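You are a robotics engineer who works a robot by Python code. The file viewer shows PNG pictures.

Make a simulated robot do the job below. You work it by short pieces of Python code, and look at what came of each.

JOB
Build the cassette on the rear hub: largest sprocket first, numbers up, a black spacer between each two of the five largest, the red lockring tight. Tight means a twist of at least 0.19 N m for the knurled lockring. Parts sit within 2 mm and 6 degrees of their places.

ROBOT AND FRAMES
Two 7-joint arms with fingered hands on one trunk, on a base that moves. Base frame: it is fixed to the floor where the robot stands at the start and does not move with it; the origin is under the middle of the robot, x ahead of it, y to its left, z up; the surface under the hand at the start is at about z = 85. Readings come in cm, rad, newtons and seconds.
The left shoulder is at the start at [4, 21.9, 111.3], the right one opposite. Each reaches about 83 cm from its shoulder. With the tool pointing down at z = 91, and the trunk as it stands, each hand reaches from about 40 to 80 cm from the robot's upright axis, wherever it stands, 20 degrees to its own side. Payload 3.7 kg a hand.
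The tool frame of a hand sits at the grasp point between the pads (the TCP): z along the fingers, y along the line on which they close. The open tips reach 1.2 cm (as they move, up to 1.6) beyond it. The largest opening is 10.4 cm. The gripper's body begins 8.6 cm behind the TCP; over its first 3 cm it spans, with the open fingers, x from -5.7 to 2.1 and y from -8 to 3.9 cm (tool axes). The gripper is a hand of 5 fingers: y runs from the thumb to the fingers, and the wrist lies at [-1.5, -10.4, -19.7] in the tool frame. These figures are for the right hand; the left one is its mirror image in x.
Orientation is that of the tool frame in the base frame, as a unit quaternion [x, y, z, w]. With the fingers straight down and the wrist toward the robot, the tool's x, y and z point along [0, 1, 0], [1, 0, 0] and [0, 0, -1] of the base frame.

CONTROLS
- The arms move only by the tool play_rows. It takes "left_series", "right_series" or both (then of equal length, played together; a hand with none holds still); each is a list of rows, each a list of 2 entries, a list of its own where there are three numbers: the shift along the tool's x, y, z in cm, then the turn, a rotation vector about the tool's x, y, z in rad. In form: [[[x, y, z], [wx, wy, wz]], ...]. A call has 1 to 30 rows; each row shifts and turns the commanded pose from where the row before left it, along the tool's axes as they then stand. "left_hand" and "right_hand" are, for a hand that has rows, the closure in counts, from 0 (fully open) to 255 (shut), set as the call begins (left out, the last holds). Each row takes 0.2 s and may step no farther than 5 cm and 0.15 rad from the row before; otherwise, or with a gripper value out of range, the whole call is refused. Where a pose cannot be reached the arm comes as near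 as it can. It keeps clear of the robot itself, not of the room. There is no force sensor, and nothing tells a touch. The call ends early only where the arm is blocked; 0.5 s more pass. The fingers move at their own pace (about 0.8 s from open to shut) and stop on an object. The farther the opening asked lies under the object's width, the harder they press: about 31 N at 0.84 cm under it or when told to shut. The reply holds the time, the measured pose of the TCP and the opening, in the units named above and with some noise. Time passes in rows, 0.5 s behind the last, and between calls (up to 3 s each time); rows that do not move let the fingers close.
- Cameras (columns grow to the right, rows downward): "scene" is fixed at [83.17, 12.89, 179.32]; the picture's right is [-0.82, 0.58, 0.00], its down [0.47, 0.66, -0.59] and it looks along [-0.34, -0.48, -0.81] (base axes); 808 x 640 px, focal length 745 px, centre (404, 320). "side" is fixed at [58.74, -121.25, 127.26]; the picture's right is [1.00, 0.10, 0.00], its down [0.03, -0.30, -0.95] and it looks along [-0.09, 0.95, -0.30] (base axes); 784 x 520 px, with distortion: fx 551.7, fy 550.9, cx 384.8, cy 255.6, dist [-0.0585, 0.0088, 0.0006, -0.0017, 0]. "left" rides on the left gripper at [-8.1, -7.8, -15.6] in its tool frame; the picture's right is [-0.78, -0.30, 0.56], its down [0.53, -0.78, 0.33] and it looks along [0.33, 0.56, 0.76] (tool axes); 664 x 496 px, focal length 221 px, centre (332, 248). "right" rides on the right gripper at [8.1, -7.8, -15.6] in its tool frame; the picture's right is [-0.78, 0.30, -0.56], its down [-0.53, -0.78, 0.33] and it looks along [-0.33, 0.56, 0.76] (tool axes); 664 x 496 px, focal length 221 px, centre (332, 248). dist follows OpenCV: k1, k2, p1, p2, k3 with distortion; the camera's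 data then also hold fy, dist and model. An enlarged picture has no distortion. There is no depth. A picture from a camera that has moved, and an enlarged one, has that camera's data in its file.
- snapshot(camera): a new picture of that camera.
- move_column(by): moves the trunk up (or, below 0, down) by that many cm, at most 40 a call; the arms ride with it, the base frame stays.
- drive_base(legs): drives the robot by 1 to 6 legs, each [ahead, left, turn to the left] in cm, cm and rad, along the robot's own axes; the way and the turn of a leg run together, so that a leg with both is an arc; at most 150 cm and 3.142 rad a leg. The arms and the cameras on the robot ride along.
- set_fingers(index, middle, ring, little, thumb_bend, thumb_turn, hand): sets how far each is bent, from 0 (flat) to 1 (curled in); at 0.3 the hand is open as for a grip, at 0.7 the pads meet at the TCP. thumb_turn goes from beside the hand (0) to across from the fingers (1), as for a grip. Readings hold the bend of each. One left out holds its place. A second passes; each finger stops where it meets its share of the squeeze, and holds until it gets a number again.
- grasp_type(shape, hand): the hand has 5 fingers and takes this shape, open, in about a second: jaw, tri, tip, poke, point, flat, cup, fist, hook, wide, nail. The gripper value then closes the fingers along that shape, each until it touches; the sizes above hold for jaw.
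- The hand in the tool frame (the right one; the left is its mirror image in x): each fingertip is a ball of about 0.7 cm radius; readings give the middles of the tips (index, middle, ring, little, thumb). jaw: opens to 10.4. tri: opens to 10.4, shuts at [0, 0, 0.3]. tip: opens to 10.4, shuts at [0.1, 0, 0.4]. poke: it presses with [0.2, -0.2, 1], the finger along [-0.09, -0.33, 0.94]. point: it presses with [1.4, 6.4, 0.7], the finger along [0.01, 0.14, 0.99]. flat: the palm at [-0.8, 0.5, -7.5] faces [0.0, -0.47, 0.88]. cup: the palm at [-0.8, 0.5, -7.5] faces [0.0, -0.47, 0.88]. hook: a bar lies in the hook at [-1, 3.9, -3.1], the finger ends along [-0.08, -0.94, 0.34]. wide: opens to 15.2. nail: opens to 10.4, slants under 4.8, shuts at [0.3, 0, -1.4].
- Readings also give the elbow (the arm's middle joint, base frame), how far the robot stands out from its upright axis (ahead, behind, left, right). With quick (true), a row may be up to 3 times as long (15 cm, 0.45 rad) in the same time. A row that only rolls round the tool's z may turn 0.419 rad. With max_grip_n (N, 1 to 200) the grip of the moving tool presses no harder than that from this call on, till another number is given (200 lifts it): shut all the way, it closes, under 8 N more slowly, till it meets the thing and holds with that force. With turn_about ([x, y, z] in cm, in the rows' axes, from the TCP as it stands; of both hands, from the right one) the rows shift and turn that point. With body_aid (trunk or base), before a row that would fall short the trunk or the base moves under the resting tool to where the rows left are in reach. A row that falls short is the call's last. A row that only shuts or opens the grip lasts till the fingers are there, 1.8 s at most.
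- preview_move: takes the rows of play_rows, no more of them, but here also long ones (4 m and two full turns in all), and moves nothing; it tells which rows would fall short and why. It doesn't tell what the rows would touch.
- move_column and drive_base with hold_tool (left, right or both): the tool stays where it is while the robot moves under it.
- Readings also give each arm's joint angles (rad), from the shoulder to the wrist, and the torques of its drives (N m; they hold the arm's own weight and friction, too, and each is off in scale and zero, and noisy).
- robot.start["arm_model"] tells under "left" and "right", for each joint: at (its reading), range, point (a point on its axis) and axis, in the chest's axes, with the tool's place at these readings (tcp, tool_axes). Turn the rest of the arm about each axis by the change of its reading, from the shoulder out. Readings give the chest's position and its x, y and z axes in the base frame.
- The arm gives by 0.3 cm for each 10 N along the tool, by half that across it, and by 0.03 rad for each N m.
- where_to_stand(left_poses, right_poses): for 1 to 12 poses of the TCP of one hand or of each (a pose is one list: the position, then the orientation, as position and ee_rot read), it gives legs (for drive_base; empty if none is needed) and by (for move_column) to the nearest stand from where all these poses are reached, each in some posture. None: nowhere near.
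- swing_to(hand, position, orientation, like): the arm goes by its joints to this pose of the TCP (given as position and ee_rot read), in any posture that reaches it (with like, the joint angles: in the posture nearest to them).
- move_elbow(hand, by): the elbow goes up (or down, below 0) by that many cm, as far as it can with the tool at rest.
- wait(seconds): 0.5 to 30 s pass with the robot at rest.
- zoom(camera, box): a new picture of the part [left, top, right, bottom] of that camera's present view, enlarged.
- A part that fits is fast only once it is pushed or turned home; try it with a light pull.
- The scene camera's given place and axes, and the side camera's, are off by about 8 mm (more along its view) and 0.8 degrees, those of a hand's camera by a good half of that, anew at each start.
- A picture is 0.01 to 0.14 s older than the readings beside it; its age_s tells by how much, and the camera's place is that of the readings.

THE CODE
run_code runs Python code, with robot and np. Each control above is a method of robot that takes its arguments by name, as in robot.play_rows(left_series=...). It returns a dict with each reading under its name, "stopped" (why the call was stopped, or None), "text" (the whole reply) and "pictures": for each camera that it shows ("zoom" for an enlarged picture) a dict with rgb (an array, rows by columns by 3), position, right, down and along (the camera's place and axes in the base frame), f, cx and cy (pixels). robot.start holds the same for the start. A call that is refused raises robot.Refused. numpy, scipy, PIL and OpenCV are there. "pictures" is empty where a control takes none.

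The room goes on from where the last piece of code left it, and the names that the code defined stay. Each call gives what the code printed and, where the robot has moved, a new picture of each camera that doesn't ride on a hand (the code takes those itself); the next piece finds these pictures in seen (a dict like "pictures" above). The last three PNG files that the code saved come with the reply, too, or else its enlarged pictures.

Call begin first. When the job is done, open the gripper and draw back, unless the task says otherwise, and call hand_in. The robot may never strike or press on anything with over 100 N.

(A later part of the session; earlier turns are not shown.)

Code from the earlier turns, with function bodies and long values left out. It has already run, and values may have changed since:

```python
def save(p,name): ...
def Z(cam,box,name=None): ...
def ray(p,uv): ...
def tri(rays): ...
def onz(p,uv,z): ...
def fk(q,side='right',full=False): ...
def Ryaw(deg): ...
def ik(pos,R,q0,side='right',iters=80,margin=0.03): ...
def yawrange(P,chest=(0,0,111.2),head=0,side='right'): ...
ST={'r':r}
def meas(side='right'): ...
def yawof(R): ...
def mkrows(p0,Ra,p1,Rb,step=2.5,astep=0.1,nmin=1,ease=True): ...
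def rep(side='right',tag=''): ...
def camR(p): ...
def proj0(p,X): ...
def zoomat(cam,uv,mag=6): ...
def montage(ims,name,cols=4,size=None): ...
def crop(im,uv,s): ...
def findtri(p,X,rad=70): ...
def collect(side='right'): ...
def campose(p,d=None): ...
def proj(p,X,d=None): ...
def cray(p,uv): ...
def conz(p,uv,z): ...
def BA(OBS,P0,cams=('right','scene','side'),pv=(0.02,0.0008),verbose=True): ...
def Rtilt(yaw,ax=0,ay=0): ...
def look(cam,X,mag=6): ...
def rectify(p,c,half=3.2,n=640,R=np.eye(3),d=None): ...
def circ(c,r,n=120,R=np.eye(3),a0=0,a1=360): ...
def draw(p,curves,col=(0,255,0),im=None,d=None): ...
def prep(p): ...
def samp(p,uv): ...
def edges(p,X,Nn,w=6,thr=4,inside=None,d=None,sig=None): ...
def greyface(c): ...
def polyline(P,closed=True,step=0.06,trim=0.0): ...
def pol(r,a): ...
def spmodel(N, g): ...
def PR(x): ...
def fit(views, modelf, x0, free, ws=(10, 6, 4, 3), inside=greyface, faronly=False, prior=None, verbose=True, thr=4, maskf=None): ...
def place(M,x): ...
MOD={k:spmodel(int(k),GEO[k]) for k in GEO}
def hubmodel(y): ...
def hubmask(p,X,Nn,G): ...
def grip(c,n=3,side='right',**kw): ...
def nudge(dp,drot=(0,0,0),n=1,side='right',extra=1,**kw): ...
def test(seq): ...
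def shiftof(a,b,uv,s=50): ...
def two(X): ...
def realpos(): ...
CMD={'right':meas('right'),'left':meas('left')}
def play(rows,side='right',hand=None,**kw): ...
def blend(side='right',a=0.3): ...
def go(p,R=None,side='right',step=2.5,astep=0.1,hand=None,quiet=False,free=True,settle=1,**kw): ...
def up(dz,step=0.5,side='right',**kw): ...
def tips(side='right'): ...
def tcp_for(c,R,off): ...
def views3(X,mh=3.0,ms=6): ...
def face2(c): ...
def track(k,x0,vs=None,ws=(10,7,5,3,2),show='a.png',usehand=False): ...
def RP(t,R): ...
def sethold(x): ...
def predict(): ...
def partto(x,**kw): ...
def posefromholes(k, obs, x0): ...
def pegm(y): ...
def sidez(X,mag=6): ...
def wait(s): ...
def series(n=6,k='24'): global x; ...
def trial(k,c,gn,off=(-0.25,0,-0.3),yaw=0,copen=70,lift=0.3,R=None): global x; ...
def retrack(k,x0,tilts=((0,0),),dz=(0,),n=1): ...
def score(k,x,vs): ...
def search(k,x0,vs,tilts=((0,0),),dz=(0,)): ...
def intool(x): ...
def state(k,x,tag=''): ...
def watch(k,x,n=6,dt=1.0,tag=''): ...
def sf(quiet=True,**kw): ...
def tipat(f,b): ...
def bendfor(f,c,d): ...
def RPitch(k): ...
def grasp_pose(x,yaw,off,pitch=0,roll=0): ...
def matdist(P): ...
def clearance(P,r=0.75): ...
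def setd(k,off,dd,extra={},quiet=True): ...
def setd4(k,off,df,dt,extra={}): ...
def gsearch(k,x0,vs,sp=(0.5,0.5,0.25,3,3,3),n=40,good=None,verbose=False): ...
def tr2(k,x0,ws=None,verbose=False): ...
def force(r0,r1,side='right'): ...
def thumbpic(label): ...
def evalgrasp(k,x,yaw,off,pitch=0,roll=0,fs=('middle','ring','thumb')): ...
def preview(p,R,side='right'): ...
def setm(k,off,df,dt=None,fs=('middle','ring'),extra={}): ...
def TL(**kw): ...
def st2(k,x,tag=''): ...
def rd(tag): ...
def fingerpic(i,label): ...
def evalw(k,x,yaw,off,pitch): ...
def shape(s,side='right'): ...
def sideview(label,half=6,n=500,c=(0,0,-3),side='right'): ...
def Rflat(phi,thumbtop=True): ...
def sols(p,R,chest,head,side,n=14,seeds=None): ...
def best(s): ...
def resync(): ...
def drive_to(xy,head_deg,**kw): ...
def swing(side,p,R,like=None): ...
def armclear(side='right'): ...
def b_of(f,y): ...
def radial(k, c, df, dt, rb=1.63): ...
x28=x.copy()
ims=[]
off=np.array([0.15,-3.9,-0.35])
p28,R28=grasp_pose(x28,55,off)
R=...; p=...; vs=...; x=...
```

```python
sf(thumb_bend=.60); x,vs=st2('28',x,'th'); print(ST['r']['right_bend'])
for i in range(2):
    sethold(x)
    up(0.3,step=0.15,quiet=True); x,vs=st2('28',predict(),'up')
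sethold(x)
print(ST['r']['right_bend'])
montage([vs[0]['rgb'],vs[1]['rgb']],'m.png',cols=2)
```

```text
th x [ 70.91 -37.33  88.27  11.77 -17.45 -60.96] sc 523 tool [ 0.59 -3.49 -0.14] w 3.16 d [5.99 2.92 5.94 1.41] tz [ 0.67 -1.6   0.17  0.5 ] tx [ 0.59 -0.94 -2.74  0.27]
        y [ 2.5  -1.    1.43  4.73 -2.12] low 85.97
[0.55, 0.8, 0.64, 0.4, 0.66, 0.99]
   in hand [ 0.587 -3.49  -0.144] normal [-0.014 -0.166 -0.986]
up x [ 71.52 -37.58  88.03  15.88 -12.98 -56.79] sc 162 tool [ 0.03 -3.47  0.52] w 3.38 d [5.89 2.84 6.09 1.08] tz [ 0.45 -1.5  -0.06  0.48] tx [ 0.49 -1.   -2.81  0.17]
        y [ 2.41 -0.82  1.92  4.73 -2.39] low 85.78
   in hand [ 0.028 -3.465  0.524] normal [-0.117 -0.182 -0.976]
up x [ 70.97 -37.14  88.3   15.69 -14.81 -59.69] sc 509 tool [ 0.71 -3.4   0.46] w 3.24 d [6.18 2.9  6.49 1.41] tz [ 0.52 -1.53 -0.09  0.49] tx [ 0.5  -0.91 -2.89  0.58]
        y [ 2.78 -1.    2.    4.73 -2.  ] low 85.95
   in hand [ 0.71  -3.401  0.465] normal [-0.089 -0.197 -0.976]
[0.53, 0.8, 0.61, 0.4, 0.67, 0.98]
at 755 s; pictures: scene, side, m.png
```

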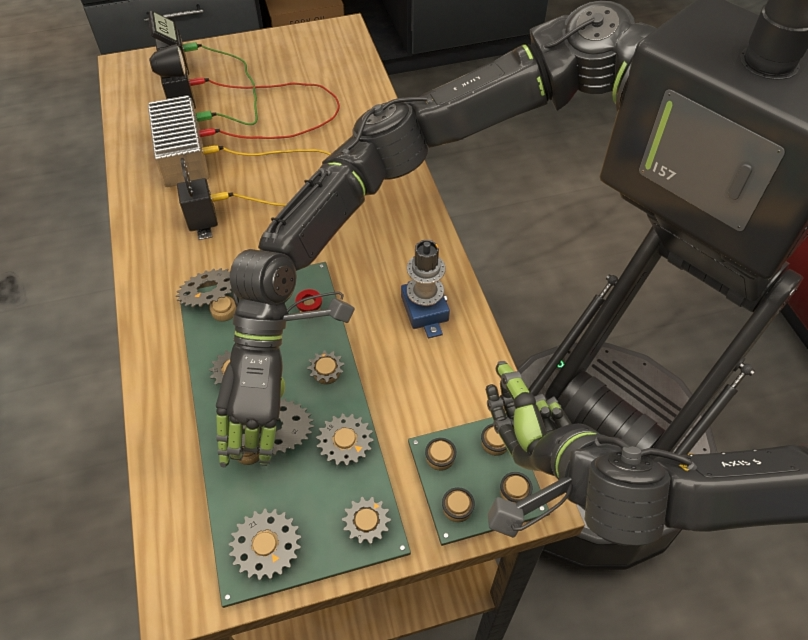

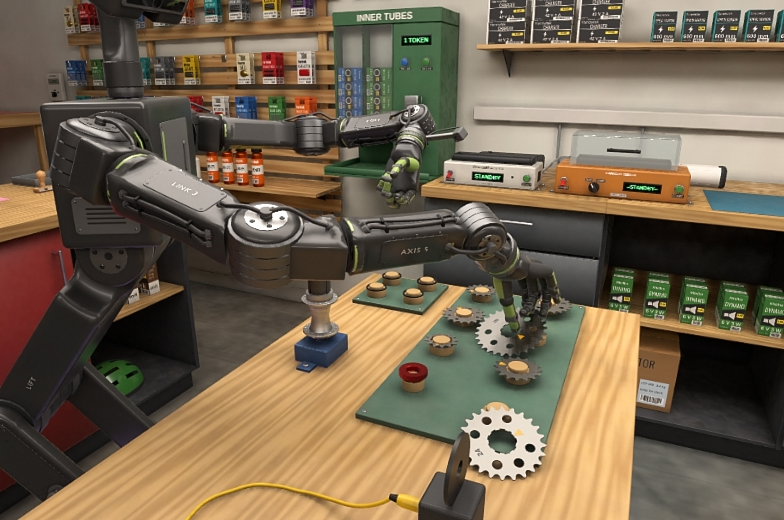

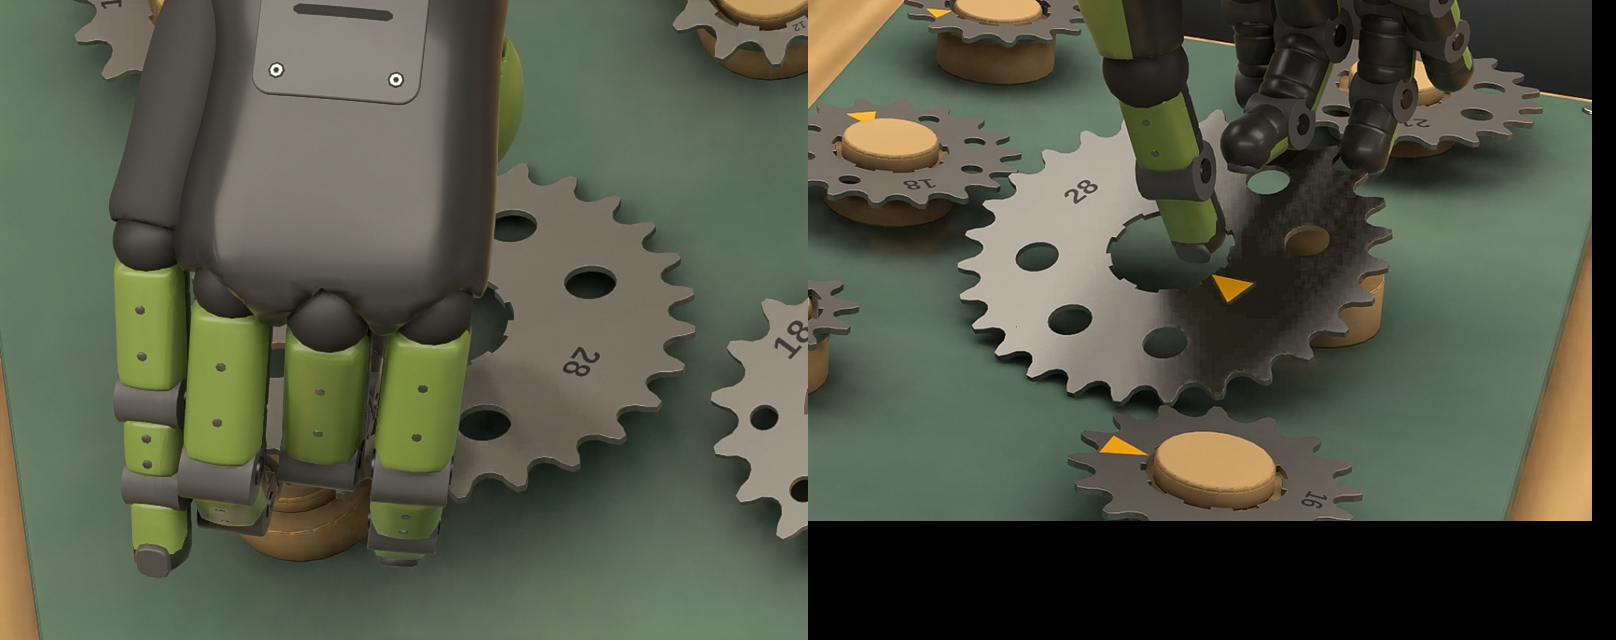

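```python
up(-0.7,step=0.2,quiet=True); x,vs=st2('28',x,'dn')
sf(index=.53,ring=.585,thumb_bend=.55)
up(-0.5,step=0.2,quiet=True)
sf(index=.48,ring=.535,thumb_bend=.51); wait(.5)
x,vs=st2('28',np.array([70.8,-37.4,87.6,4,-13.2,-60.]),'op')
p,R=CMD['right']
go(p-4*R[:,2],R,step=1)
x28,vs=st2('28',x,'free')
go(np.array([62,-52,104.]),Ryaw(4))
shape('nail'); ims=[]
for c in (130,160):
    grip(c,8); 
    p,R=meas()[:2]
    for cc in ((0,-3.2,-1.5),(0,3.2,-1.5)):
        C=p+R@np.array(cc); v=look('side',C,6)
        im=rectify(v,C,half=2.5,n=500,R=np.c_[R[:,1],-R[:,2],np.cross(R[:,1],-R[:,2])]).copy(); ims.append(im)
    print(ST['r']['right_fingertips'],ST['r']['right_width'])
montage(ims,'m.png',cols=2)
```

```text
dn x [ 71.47 -37.23  88.72  15.32 -24.49 -54.84] sc 79 tool [ 0.04 -3.07 -0.44] w 2.24 d [5.34 2.27 5.58 1.77] tz [ 0.33 -1.53  0.05  0.28] tx [ 0.56 -0.91 -2.86  0.49]
        y [ 2.25 -1.    1.7   4.73 -1.35] low 85.68
op x [ 70.86 -37.48  87.59   3.64 -13.22 -62.15] sc 484 tool [ 0.48 -3.72  0.01] w 5.34 d [7.25 3.05 7.46 0.69] tz [ 0.39 -1.53 -0.01  0.26] tx [ 0.56 -0.91 -2.83 -0.04]
        y [ 3.53 -1.    2.97  4.73 -3.27] low 86.02
go right [ 72.413 -34.974  92.228] yaw 55.9 err [-0.13 -0.06 -0.13] [ 0.2  -0.01  0.25] q [ 1.22  0.59 -1.09  1.    1.49 -0.85 -0.63]
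free x [ 70.86 -37.48  87.59   3.63 -13.22 -62.14] sc 573 tool [ 0.45 -3.68  3.98] w 5.34 d [7.21 3.01 7.42 0.64] tz [ 0.39 -1.53 -0.01  0.26] tx [ 0.56 -0.91 -2.83 -0.04]
        y [ 3.53 -1.    2.97  4.73 -3.27] low 86.02
go right [ 62. -52. 104.] yaw 4.0 err [-0.15 -0.03 -0.04] [-0.16 -0.17  0.13] q [ 1.42  1.1  -1.14  1.65  1.14 -1.34  0.62]
[[0.06, 3.13, -1.18], [-0.79, -0.43, -4.7], [-2.59, -0.69, -5.49], [-3.61, -0.83, -6.21], [0.07, -3.29, -1.17]] 5.08
[[0.26, 2.6, -1.32], [-0.8, -0.37, -4.82], [-2.46, -0.69, -5.59], [-3.61, -0.83, -6.21], [0.04, -2.81, -1.46]] 3.95
at 772 s; pictures: scene, side, m.png
```

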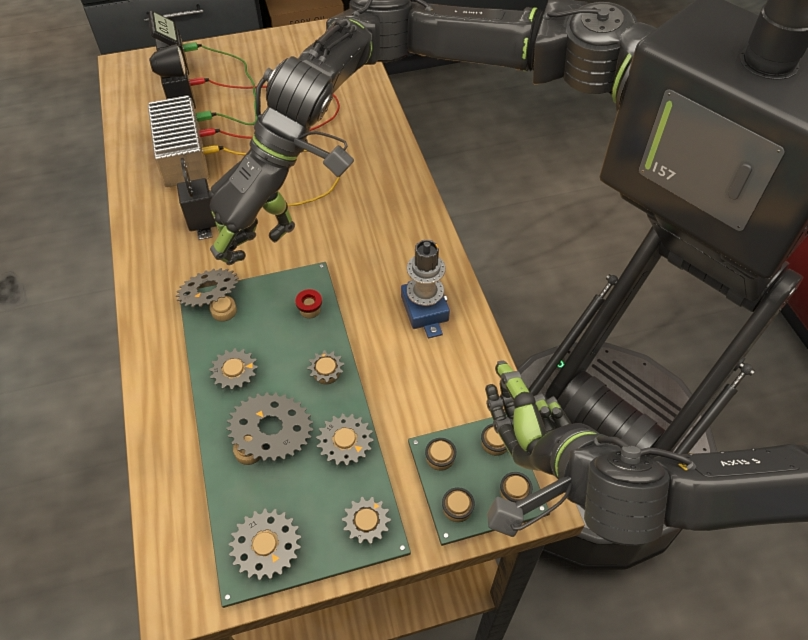

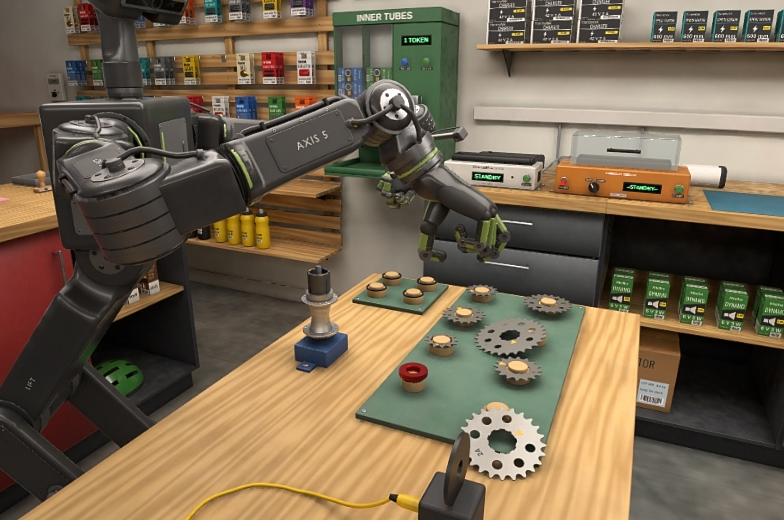

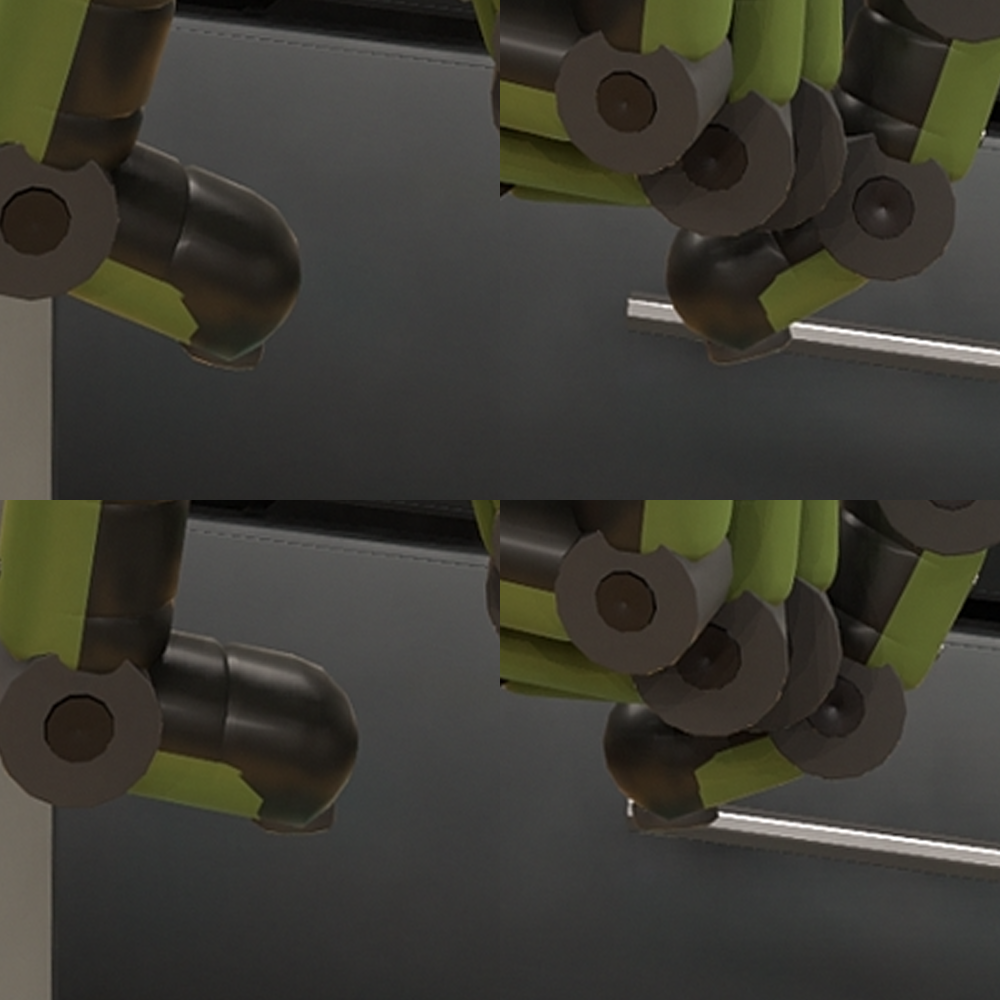

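```python
M=MOD['28']; print(type(M),[getattr(m,'shape',None) for m in M])
X=np.array(M[0]); rr=np.hypot(X[:,0],X[:,1]); aa=np.degrees(np.arctan2(X[:,1],X[:,0]))
sel=rr>5.0
ph=np.degrees(np.angle(np.sum((rr[sel]-rr[sel].mean())*np.exp(1j*28*np.radians(aa[sel])))))/28
print('tooth phase',ph,rr[sel].min(),rr[sel].max())
gaps=(x28[5]+ph+360/56+np.arange(28)*360/28+180)%360-180
ps=gaps[np.argmin(abs(gaps-55))]; print(ps)
grip(145,6); print(ST['r']['right_fingertips'])
off=np.array([0.1,-3.58,-1.05])
p28,R28=grasp_pose(x28,ps,off)
t,Rd=PR(x28); print('dir in disc',np.degrees(np.arctan2(*(Rd.T@R28[:,1])[[1,0]])), (np.degrees(np.arctan2(*(Rd.T@R28[:,1])[[1,0]]))-ph)/(360/28))
go(np.array([66,-42,100.]),Ryaw(30))
go(p28-6*R28[:,2],R28); 
go(p28-1.5*R28[:,2],R28,step=1.5); x,vs=st2('28',x28,'above')
go(p28,R28,step=0.4); print(armclear())
x,vs=st2('28',x28,'down')
montage([vs[0]['rgb'],vs[1]['rgb']],'m.png',cols=2)
```

```text
<class 'tuple'> [(632, 3), (632, 3), (632, 3), (632,)]
tooth phase -3.887683467178999e-15 5.277432043763161 5.912508074162984
59.998872722325046
[[0.15, 2.89, -1.45], [-0.8, -0.37, -4.82], [-2.46, -0.69, -5.59], [-3.61, -0.83, -6.21], [0.09, -3.03, -1.47]]
dir in disc 122.14285714285714 9.5
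go right [ 66. -42. 100.] yaw 30.0 err [-0.03  0.06 -0.06] [-0.04  0.16 -0.1 ] q [ 1.36  0.84 -1.14  1.39  1.28 -1.18  0.16]
go right [ 71.53  -34.758  93.022] yaw 60.8 err [-0.03  0.03  0.03] [ 0.16 -0.16  0.01] q [ 1.23  0.6  -1.08  1.02  1.53 -0.89 -0.71]
go right [ 72.558 -34.475  88.65 ] yaw 60.8 err [ 0.13 -0.09  0.03] [ 0.06 -0.13 -0.11] q [ 1.18  0.53 -1.06  0.88  1.56 -0.84 -0.84]
above x [ 70.86 -37.48  87.59   3.64 -13.23 -62.15] sc 531 tool [ 0.15 -3.58  0.45] w 4.42 d [6.47 3.34 3.89 0.55] tz [-1.45 -4.82 -5.59 -1.47] tx [ 0.15 -0.8  -2.46  0.09]
        y [ 2.89 -0.37 -0.69 -0.83 -3.03] low 86.02
go right [ 72.901 -34.381  87.193] yaw 60.8 err [ 0.15 -0.13 -0.06] [ 0.06 -0.13 -0.11] q [ 1.16  0.5  -1.04  0.82  1.57 -0.83 -0.89]
([14.2, 11.8], [36.55, -55.33, 106.88])
down x [ 70.86 -37.48  87.59   3.64 -13.22 -62.12] sc 461 tool [ 0.15 -3.56 -1.08] w 4.42 d [6.45 3.33 3.88 0.54] tz [-1.45 -4.82 -5.59 -1.47] tx [ 0.15 -0.8  -2.46  0.09]
        y [ 2.89 -0.37 -0.69 -0.83 -3.03] low 86.02
at 780 s; pictures: scene, side, m.png
```

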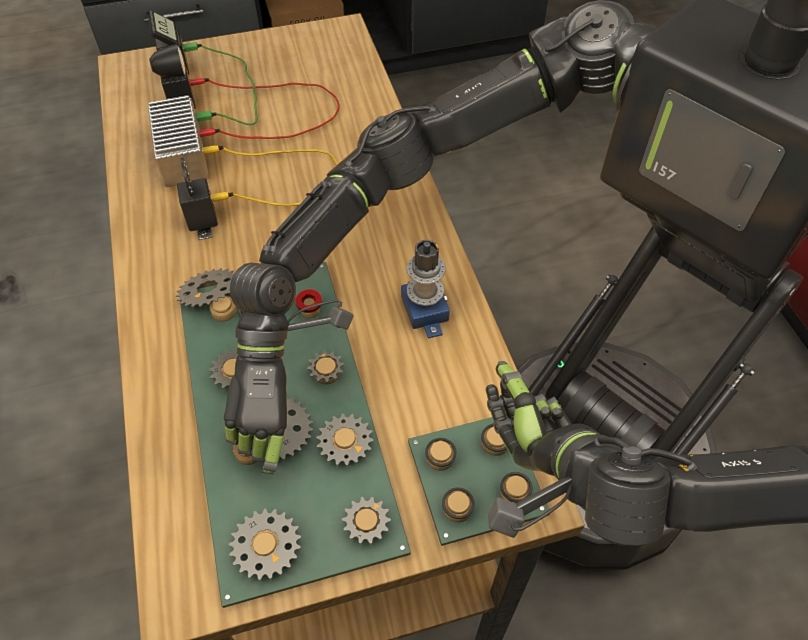

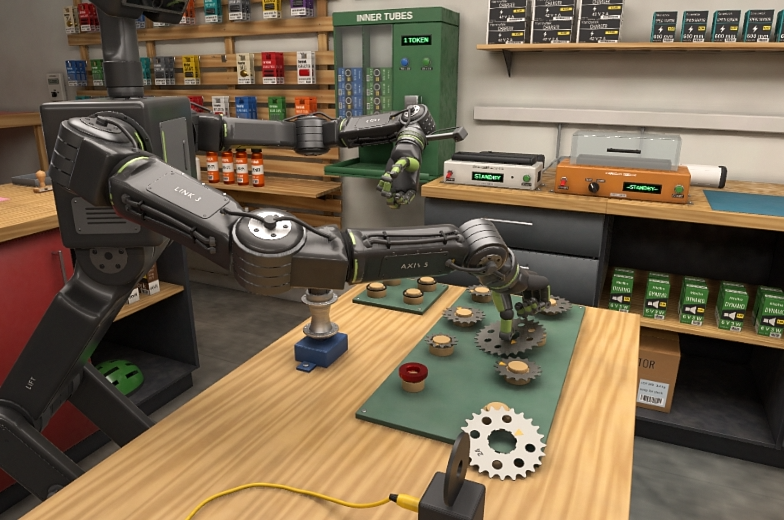

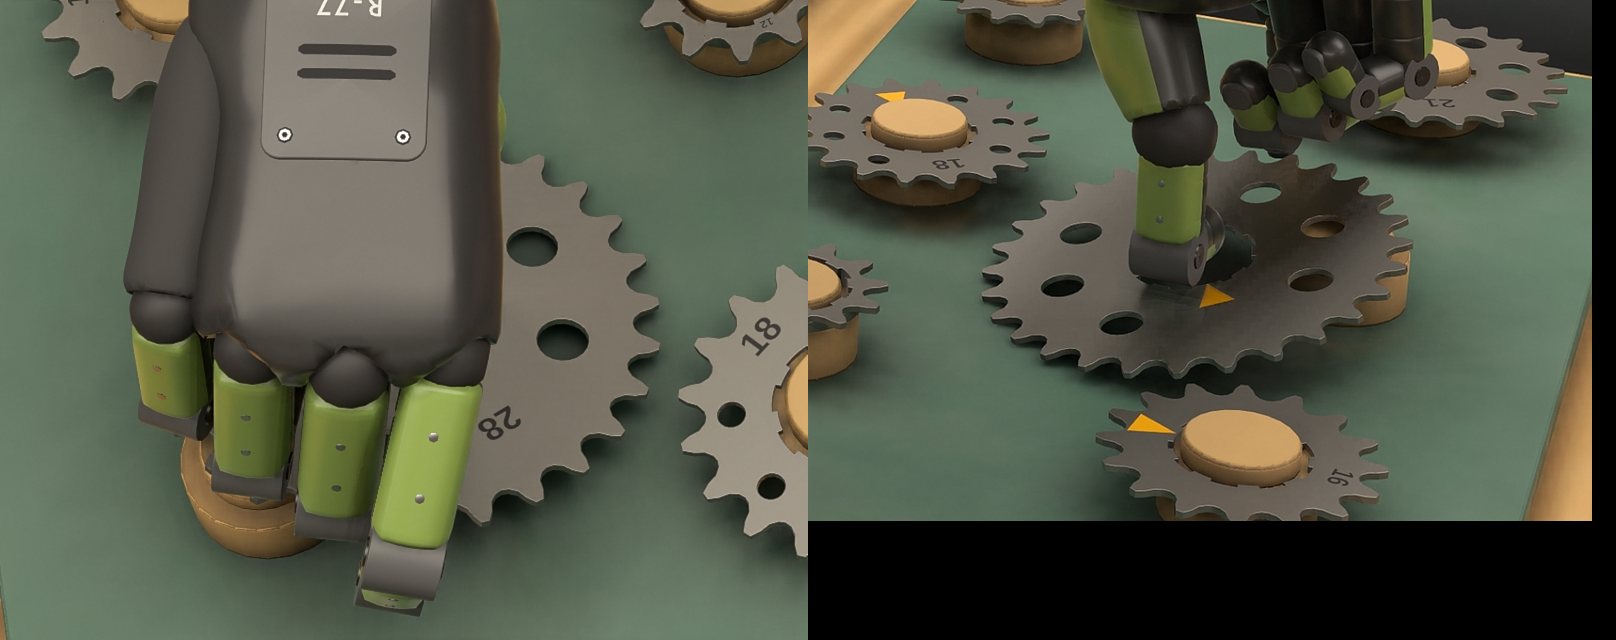

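```python
x,vs=st2('28',x+np.array([0,0,0,0,0,-2*360/28]),'refit'); x28=x.copy()
grip(255,6,max_grip_n=5); x,vs=st2('28',x,'close')
wait(1); x,vs=st2('28',x,'w'); sethold(x)
up(0.3,step=0.15,quiet=True); x,vs=st2('28',predict(),'up')
wait(1); x,vs=st2('28',x,'w'); sethold(x)
montage([vs[0]['rgb'],vs[1]['rgb']],'m.png',cols=2)
```

```text
refit x [ 70.86 -37.48  87.59   3.64 -13.22 -87.84] sc 574 tool [ 0.15 -3.56 -1.08] w 4.42 d [6.45 3.33 3.88 0.54] tz [-1.45 -4.82 -5.59 -1.47] tx [ 0.15 -0.8  -2.46  0.09]
        y [ 2.89 -0.37 -0.69 -0.83 -3.03] low 86.02
close x [ 70.64 -37.57  87.57   1.78 -13.33 -89.5 ] sc 623 tool [ 0.29 -3.76 -1.11] w 3.53 d [6.2  3.65 4.18 1.14] tz [-1.31 -5.79 -6.35 -1.52] tx [ 0.19 -0.75 -2.43  0.09]
        y [ 2.44 -0.26 -0.58 -0.69 -2.63] low 86.02
w x [ 70.64 -37.57  87.57   1.79 -13.3  -89.53] sc 630 tool [ 0.3  -3.75 -1.11] w 3.53 d [6.19 3.64 4.18 1.14] tz [-1.31 -5.79 -6.35 -1.52] tx [ 0.19 -0.75 -2.43  0.09]
        y [ 2.44 -0.26 -0.58 -0.69 -2.63] low 86.02
   in hand [ 0.295 -3.752 -1.108] normal [ 0.017  0.027 -0.999]
up x [ 70.53 -37.54  87.59   5.54 -12.49 -90.13] sc 636 tool [ 0.48 -3.85 -0.87] w 3.57 d [6.37 3.77 4.39 1.17] tz [-1.43 -5.44 -6.17 -1.4 ] tx [ 0.24 -0.87 -2.49  0.2 ]
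        y [ 2.51 -0.34 -0.62 -0.67 -2.72] low 86.02
w x [ 70.53 -37.54  87.58   5.93 -12.2  -90.03] sc 637 tool [ 0.48 -3.86 -0.86] w 3.57 d [6.27 3.73 4.4  1.17] tz [-1.44 -5.42 -6.17 -1.4 ] tx [ 0.23 -0.88 -2.49  0.2 ]
        y [ 2.41 -0.38 -0.62 -0.75 -2.72] low 86.02
   in hand [ 0.484 -3.856 -0.863] normal [-0.036 -0.024 -0.999]
at 785 s; pictures: scene, side, m.png
```

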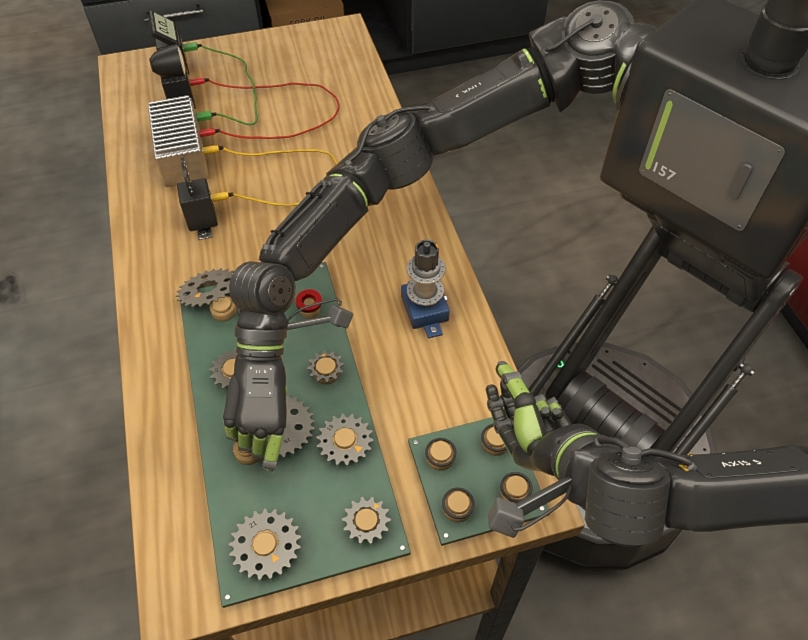

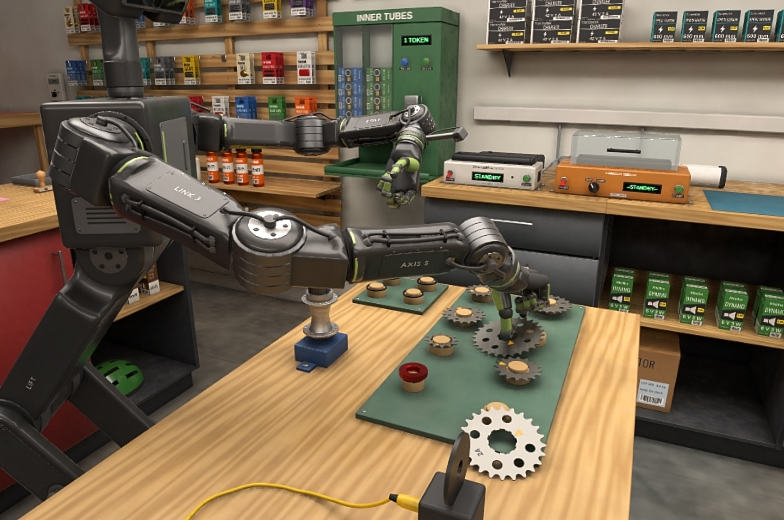

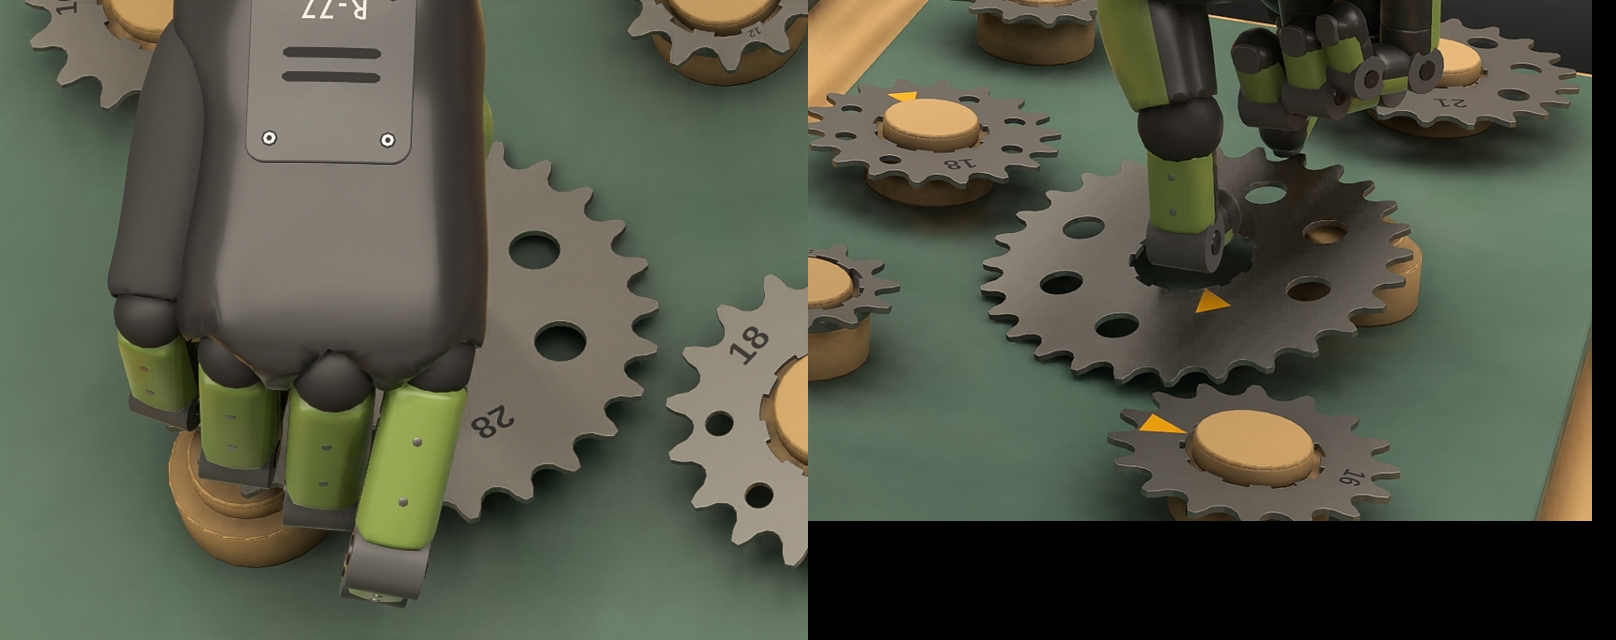

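```python
for i in range(2):
    up(0.25,step=0.125,quiet=True); x,vs=st2('28',x+np.array([0,0,.1,0,0,0]),'up'); sethold(x)
    if ST['r']['right_width']<3: break
montage([vs[0]['rgb'],vs[1]['rgb']],'m.png',cols=2)
```

```text
up x [ 70.43 -37.69  87.53   3.62 -12.51 -89.36] sc 633 tool [ 0.57 -4.1  -0.63] w 3.04 d [6.09 4.   4.61 1.83] tz [-1.42 -5.25 -6.14 -1.52] tx [ 0.18 -0.81 -2.47  0.17]
        y [ 1.97 -0.35 -0.63 -0.62 -2.32] low 86.02
   in hand [ 0.569 -4.103 -0.629] normal [-0.012  0.008 -1.   ]
up x [ 70.43 -37.69  87.52   3.66 -12.51 -89.33] sc 689 tool [ 0.65 -4.16 -0.33] w 0.01 d [4.42 3.99 4.68 3.47] tz [-1.36 -5.07 -5.95 -1.51] tx [ 0.47 -0.76 -2.48  0.27]
        y [ 0.25 -0.43 -0.68 -0.62 -0.71] low 86.01
   in hand [ 0.647 -4.163 -0.329] normal [-0.012  0.008 -1.   ]
at 788 s; pictures: scene, side, m.png
```

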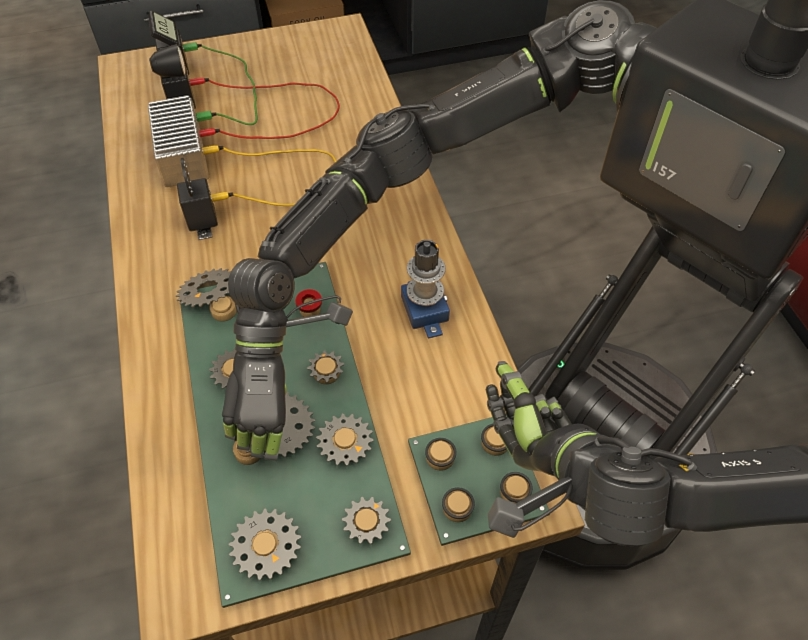

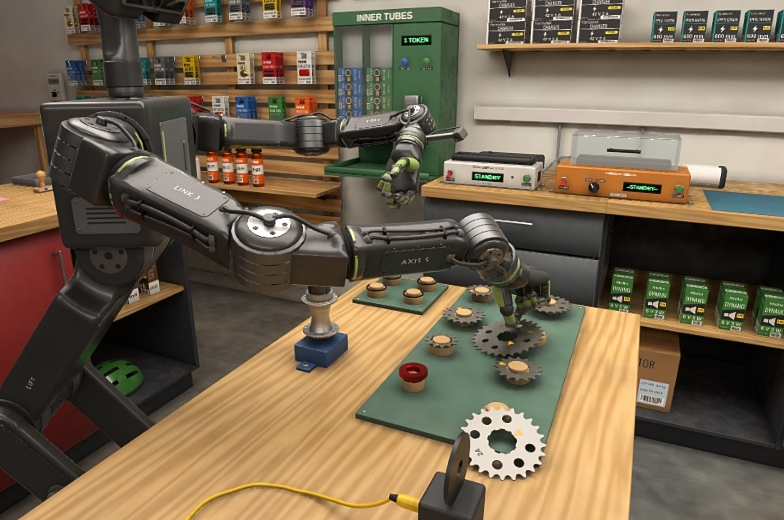

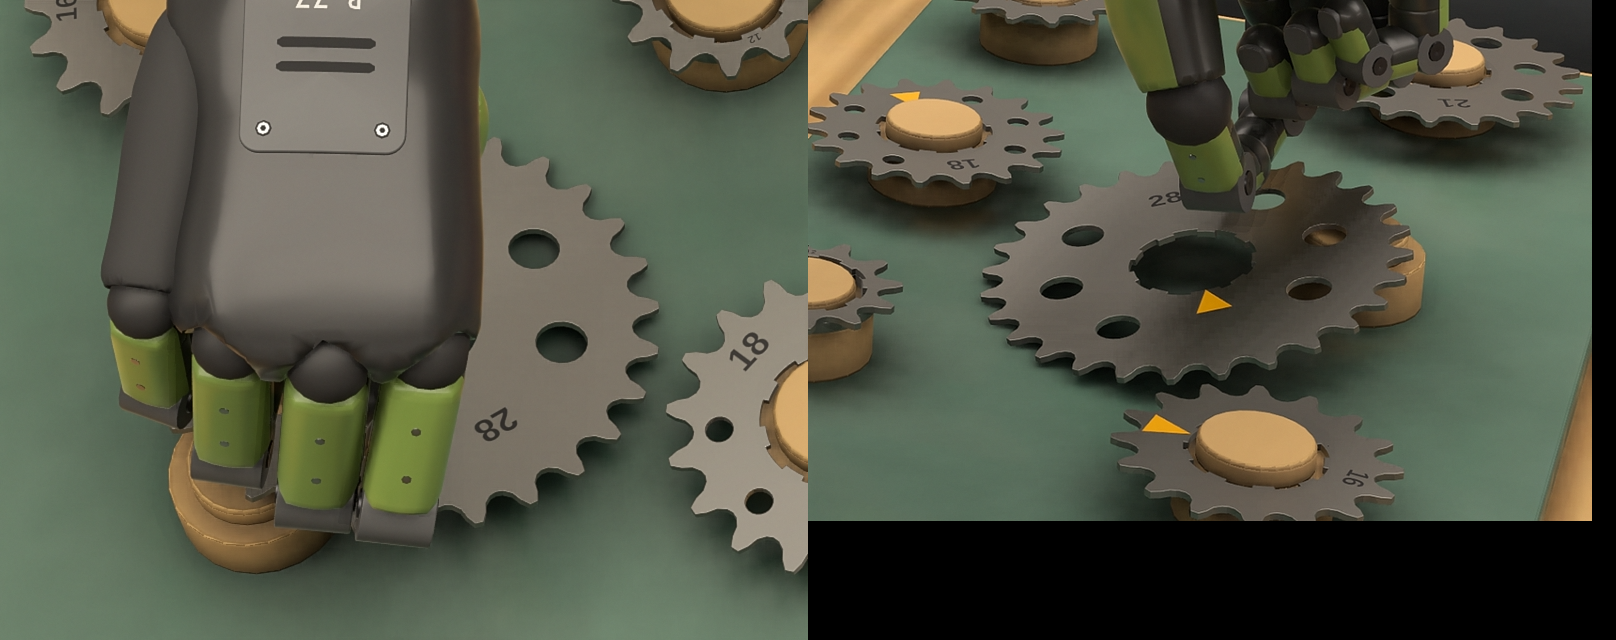

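```python
x28=x.copy()
p,R=CMD['right']; go(p-5*R[:,2],R,step=1.5)
go(np.array([66,-40,99.]),Ryaw(70)); print(armclear())
grip(0,2,max_grip_n=200); shape('jaw'); grip(125,6); print(ST['r']['right_fingertips'])
x28,vs=st2('28',x28,'free')
r=ST['r'];CH=np.array(r['chest position']);HD=np.degrees(r['robot x, y, heading'][2]);qr=np.array(r['right_joint angles'])
off=np.array([-0.2,-3.55,-0.35])
for ps in (75,85,90,95):
    p,R=grasp_pose(x28,ps,off)
    s=sols(p,R,CH,HD,'right',n=0,seeds=[qr])
    W=p+np.array(r['right_fingertips'])@R.T
    print(ps,np.round(p,2),len(s),*(['m %.2f'%s[0][0],np.round(s[0][1],2),np.round(s[0][2])] if s else []),[round(float(clearance(w)),2) for w in W])
    y=Ryaw(ps)[:,1]
    for th in (30,50,70,90):
        L=x28[:3]-5.7*y; L[2]=86.03
        tp=L+6.85*(np.cos(np.radians(th))*y+np.array([0,0,np.sin(np.radians(th))]))+y*np.interp(th,[30,90],[1.8,.5])
        s=sols(tp,Ryaw(ps),CH,HD,'right',n=0,seeds=[qr]); print('   ',th,np.round(tp,1),*(['m %.2f'%s[0][0],np.round(s[0][1],2),np.round(s[0][2])] if s else ['none']))
montage([vs[0]['rgb'],vs[1]['rgb']],'m.png',cols=2)
```

```text
go right [ 71.904 -34.737  92.875] yaw 60.7 err [-0.06 -0.05  0.01] [-0.03 -0.02 -0.02] q [ 1.23  0.6  -1.09  1.    1.54 -0.89 -0.72]
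go right [ 66. -40.  99.] yaw 70.0 err [-0.12  0.29 -0.02] [-0.27 -0.19  0.19] q [ 1.37  0.68 -1.06  1.01  1.68 -1.34 -0.8 ]
([21.6, 20.5], [36.53, -60.15, 112.86])
[[0.6, 3.22, 0.39], [-1.09, 3.32, 0.41], [-2.73, 3.45, 0.01], [-4.36, 3.58, -1.15], [0.03, -3.34, 0.36]]
free x [ 70.43 -37.69  87.52   3.6  -12.54 -89.37] sc 1147 tool [-3.42  3.62 11.47] w 5.21 d [4.04 2.35 0.71 7.77] tz [0.39 0.41 0.01 0.36] tx [ 0.6  -1.09 -2.73  0.03]
        y [ 3.22  3.32  3.45  3.58 -3.34] low 86.01
75 [ 71.19 -34.2   87.56] 1 m 0.69 [ 1.19  0.47 -1.02  0.72  1.69 -1.01 -1.22] [ 38. -54. 107.] [0.65, 0.97, 1.7, 3.16, 0.03]
    30 [ 71.  -35.7  89.5] none
    50 [ 70.4 -37.6  91.3] m 0.15 [ 1.42  0.28 -1.06  0.18  1.72 -1.33 -1.35] [ 40. -48. 114.]
    70 [ 69.8 -40.   92.5] m 0.38 [ 1.38  0.42 -1.06  0.42  1.72 -1.35 -1.25] [ 39. -52. 113.]
    90 [ 69.1 -42.7  92.9] m 0.48 [ 1.36  0.51 -1.05  0.52  1.73 -1.37 -1.23] [ 39. -55. 112.]
85 [ 70.59 -34.13  87.43] 1 m 0.54 [ 1.23  0.41 -1.02  0.58  1.73 -1.14 -1.45] [ 38. -52. 108.] [0.4, 0.75, 1.49, 2.98, 0.02]
    30 [ 70.6 -35.7  89.5] none
    50 [ 70.4 -37.6  91.3] none
    70 [ 70.2 -40.1  92.5] none
    90 [ 70.  -42.9  92.9] none
90 [ 70.28 -34.13  87.36] 1 m 0.46 [ 1.26  0.37 -1.02  0.49  1.75 -1.2  -1.57] [ 39. -51. 109.] [0.27, 0.62, 1.38, 2.87, 0.01]
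    30 [ 70.4 -35.7  89.5] none
    50 [ 70.4 -37.6  91.3] none
    70 [ 70.4 -40.1  92.5] none
    90 [ 70.4 -42.9  92.9] none
95 [ 69.98 -34.16  87.29] 1 m 0.33 [ 1.29  0.32 -1.02  0.37  1.76 -1.27 -1.7 ] [ 39. -49. 110.] [0.14, 0.5, 1.25, 2.75, 0.01]
    30 [ 70.2 -35.7  89.5] none
    50 [ 70.4 -37.6  91.3] none
    70 [ 70.6 -40.1  92.5] none
    90 [ 70.9 -42.9  92.9] none
at 796 s; pictures: scene, side, m.png
```

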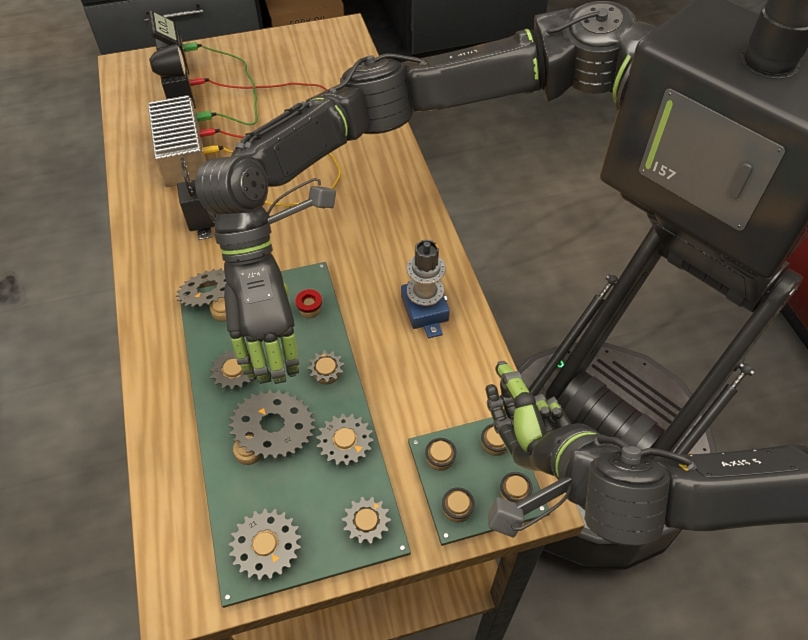

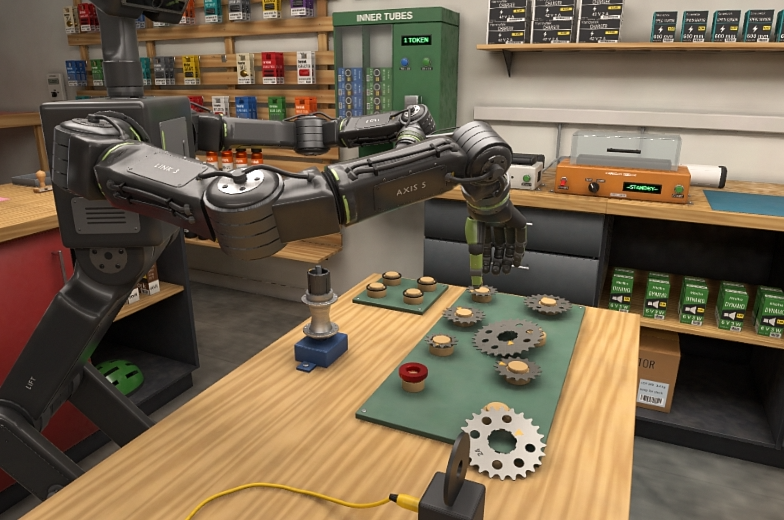

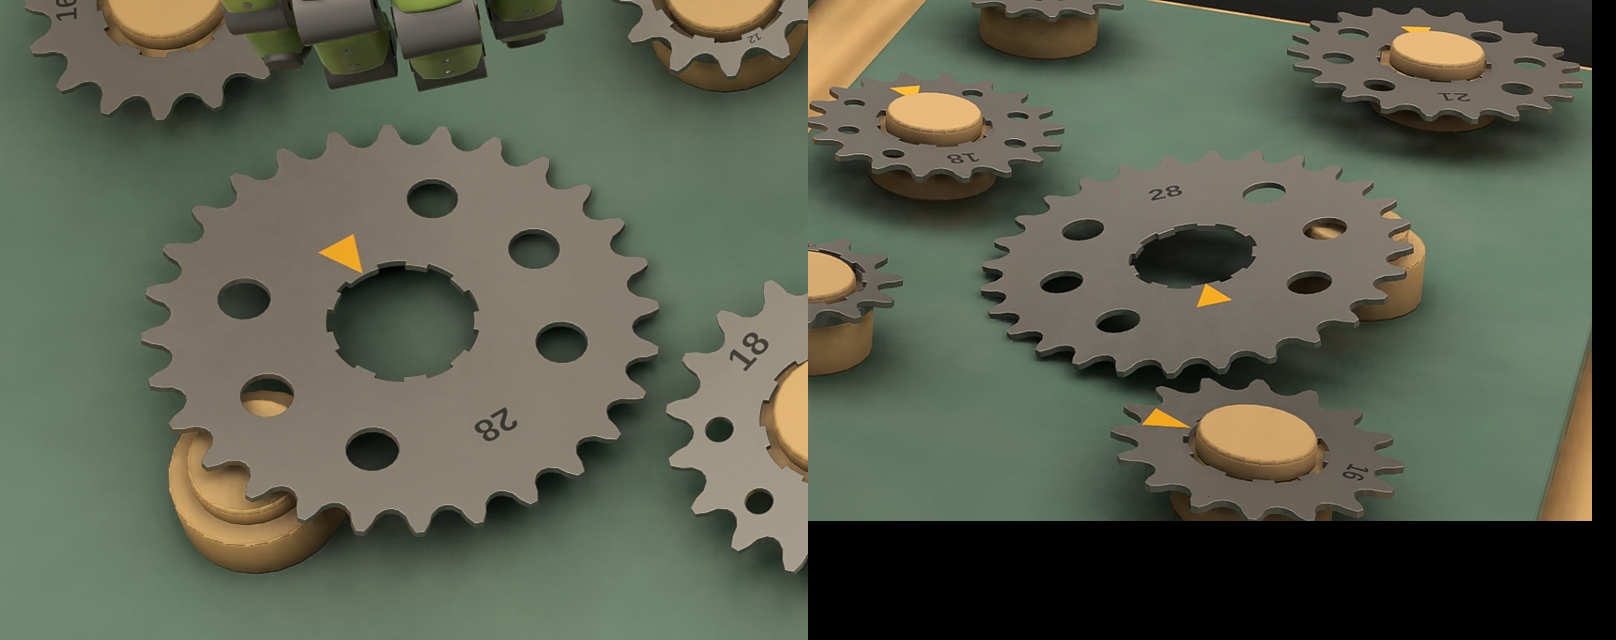

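```python
off=np.array([-0.2,-3.55,-0.2])
p28,R28=grasp_pose(x28,88,off)
go(p28-5*R28[:,2],R28); 
go(p28-1.5*R28[:,2],R28,step=1.5); x,vs=st2('28',x28,'above')
go(p28,R28,step=0.4); print(armclear())
x,vs=st2('28',x28,'down')
grip(150,5,max_grip_n=4); x,vs=st2('28',x,'150')
grip(165,5); x,vs=st2('28',x,'165')
grip(180,5); x,vs=st2('28',x,'180')
montage([vs[0]['rgb'],vs[1]['rgb']],'m.png',cols=2)
```

```text
go right [ 69.287 -34.443  92.403] yaw 88.4 err [-0.05 -0.02 -0.02] [-0.14  0.07  0.03] q [ 1.27  0.49 -1.01  0.78  1.7  -1.22 -1.33]
go right [ 70.046 -34.226  88.994] yaw 88.4 err [-0.07 -0.08 -0.12] [-0.14  0.08  0.03] q [ 1.24  0.42 -0.99  0.64  1.7  -1.2  -1.44]
above x [ 70.43 -37.69  87.52   3.65 -12.53 -89.36] sc 673 tool [-0.22 -3.52  1.27] w 5.21 d [6.79 6.89 7.41 0.31] tz [0.39 0.41 0.01 0.36] tx [ 0.6  -1.09 -2.73  0.03]
        y [ 3.22  3.32  3.45  3.58 -3.34] low 86.01
go right [ 70.372 -34.132  87.532] yaw 88.4 err [-0.04 -0.01  0.03] [-0.15  0.07  0.14] q [ 1.24  0.39 -0.98  0.56  1.7  -1.18 -1.49]
([12.1, 11.3], [38.21, -52.01, 108.68])
down x [ 70.43 -37.69  87.52   3.66 -12.54 -89.36] sc 638 tool [-0.21 -3.55 -0.19] w 5.21 d [6.81 6.92 7.44 0.31] tz [0.39 0.41 0.01 0.36] tx [ 0.6  -1.09 -2.73  0.03]
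        y [ 3.22  3.32  3.45  3.58 -3.34] low 86.01
150 x [ 70.42 -37.71  87.52   3.83 -12.48 -89.35] sc 651 tool [-0.2  -3.56 -0.19] w 4.39 d [6.53 6.52 6.9  0.65] tz [ 0.42  0.42 -0.05  0.34] tx [ 0.55 -1.15 -2.7   0.  ]
        y [ 2.92  2.89  2.87  3.22 -2.94] low 86.01
165 x [ 70.27 -37.73  87.6    9.92  -9.69 -89.26] sc 676 tool [-0.07 -3.58 -0.3 ] w 3.15 d [6.02 6.03 6.35 1.21] tz [0.47 0.36 0.02 0.31] tx [ 0.7  -1.06 -2.68 -0.05]
        y [ 2.39  2.37  2.21  2.13 -2.37] low 86.01
180 x [ 70.23 -37.77  87.61  10.22  -9.38 -89.12] sc 660 tool [-0.04 -3.62 -0.32] w 3.16 d [5.84 6.07 6.52 1.25] tz [0.37 0.4  0.03 0.31] tx [ 0.65 -1.08 -2.7  -0.05]
        y [ 2.18  2.36  2.33  2.46 -2.37] low 86.02
at 807 s; pictures: scene, side, m.png
```

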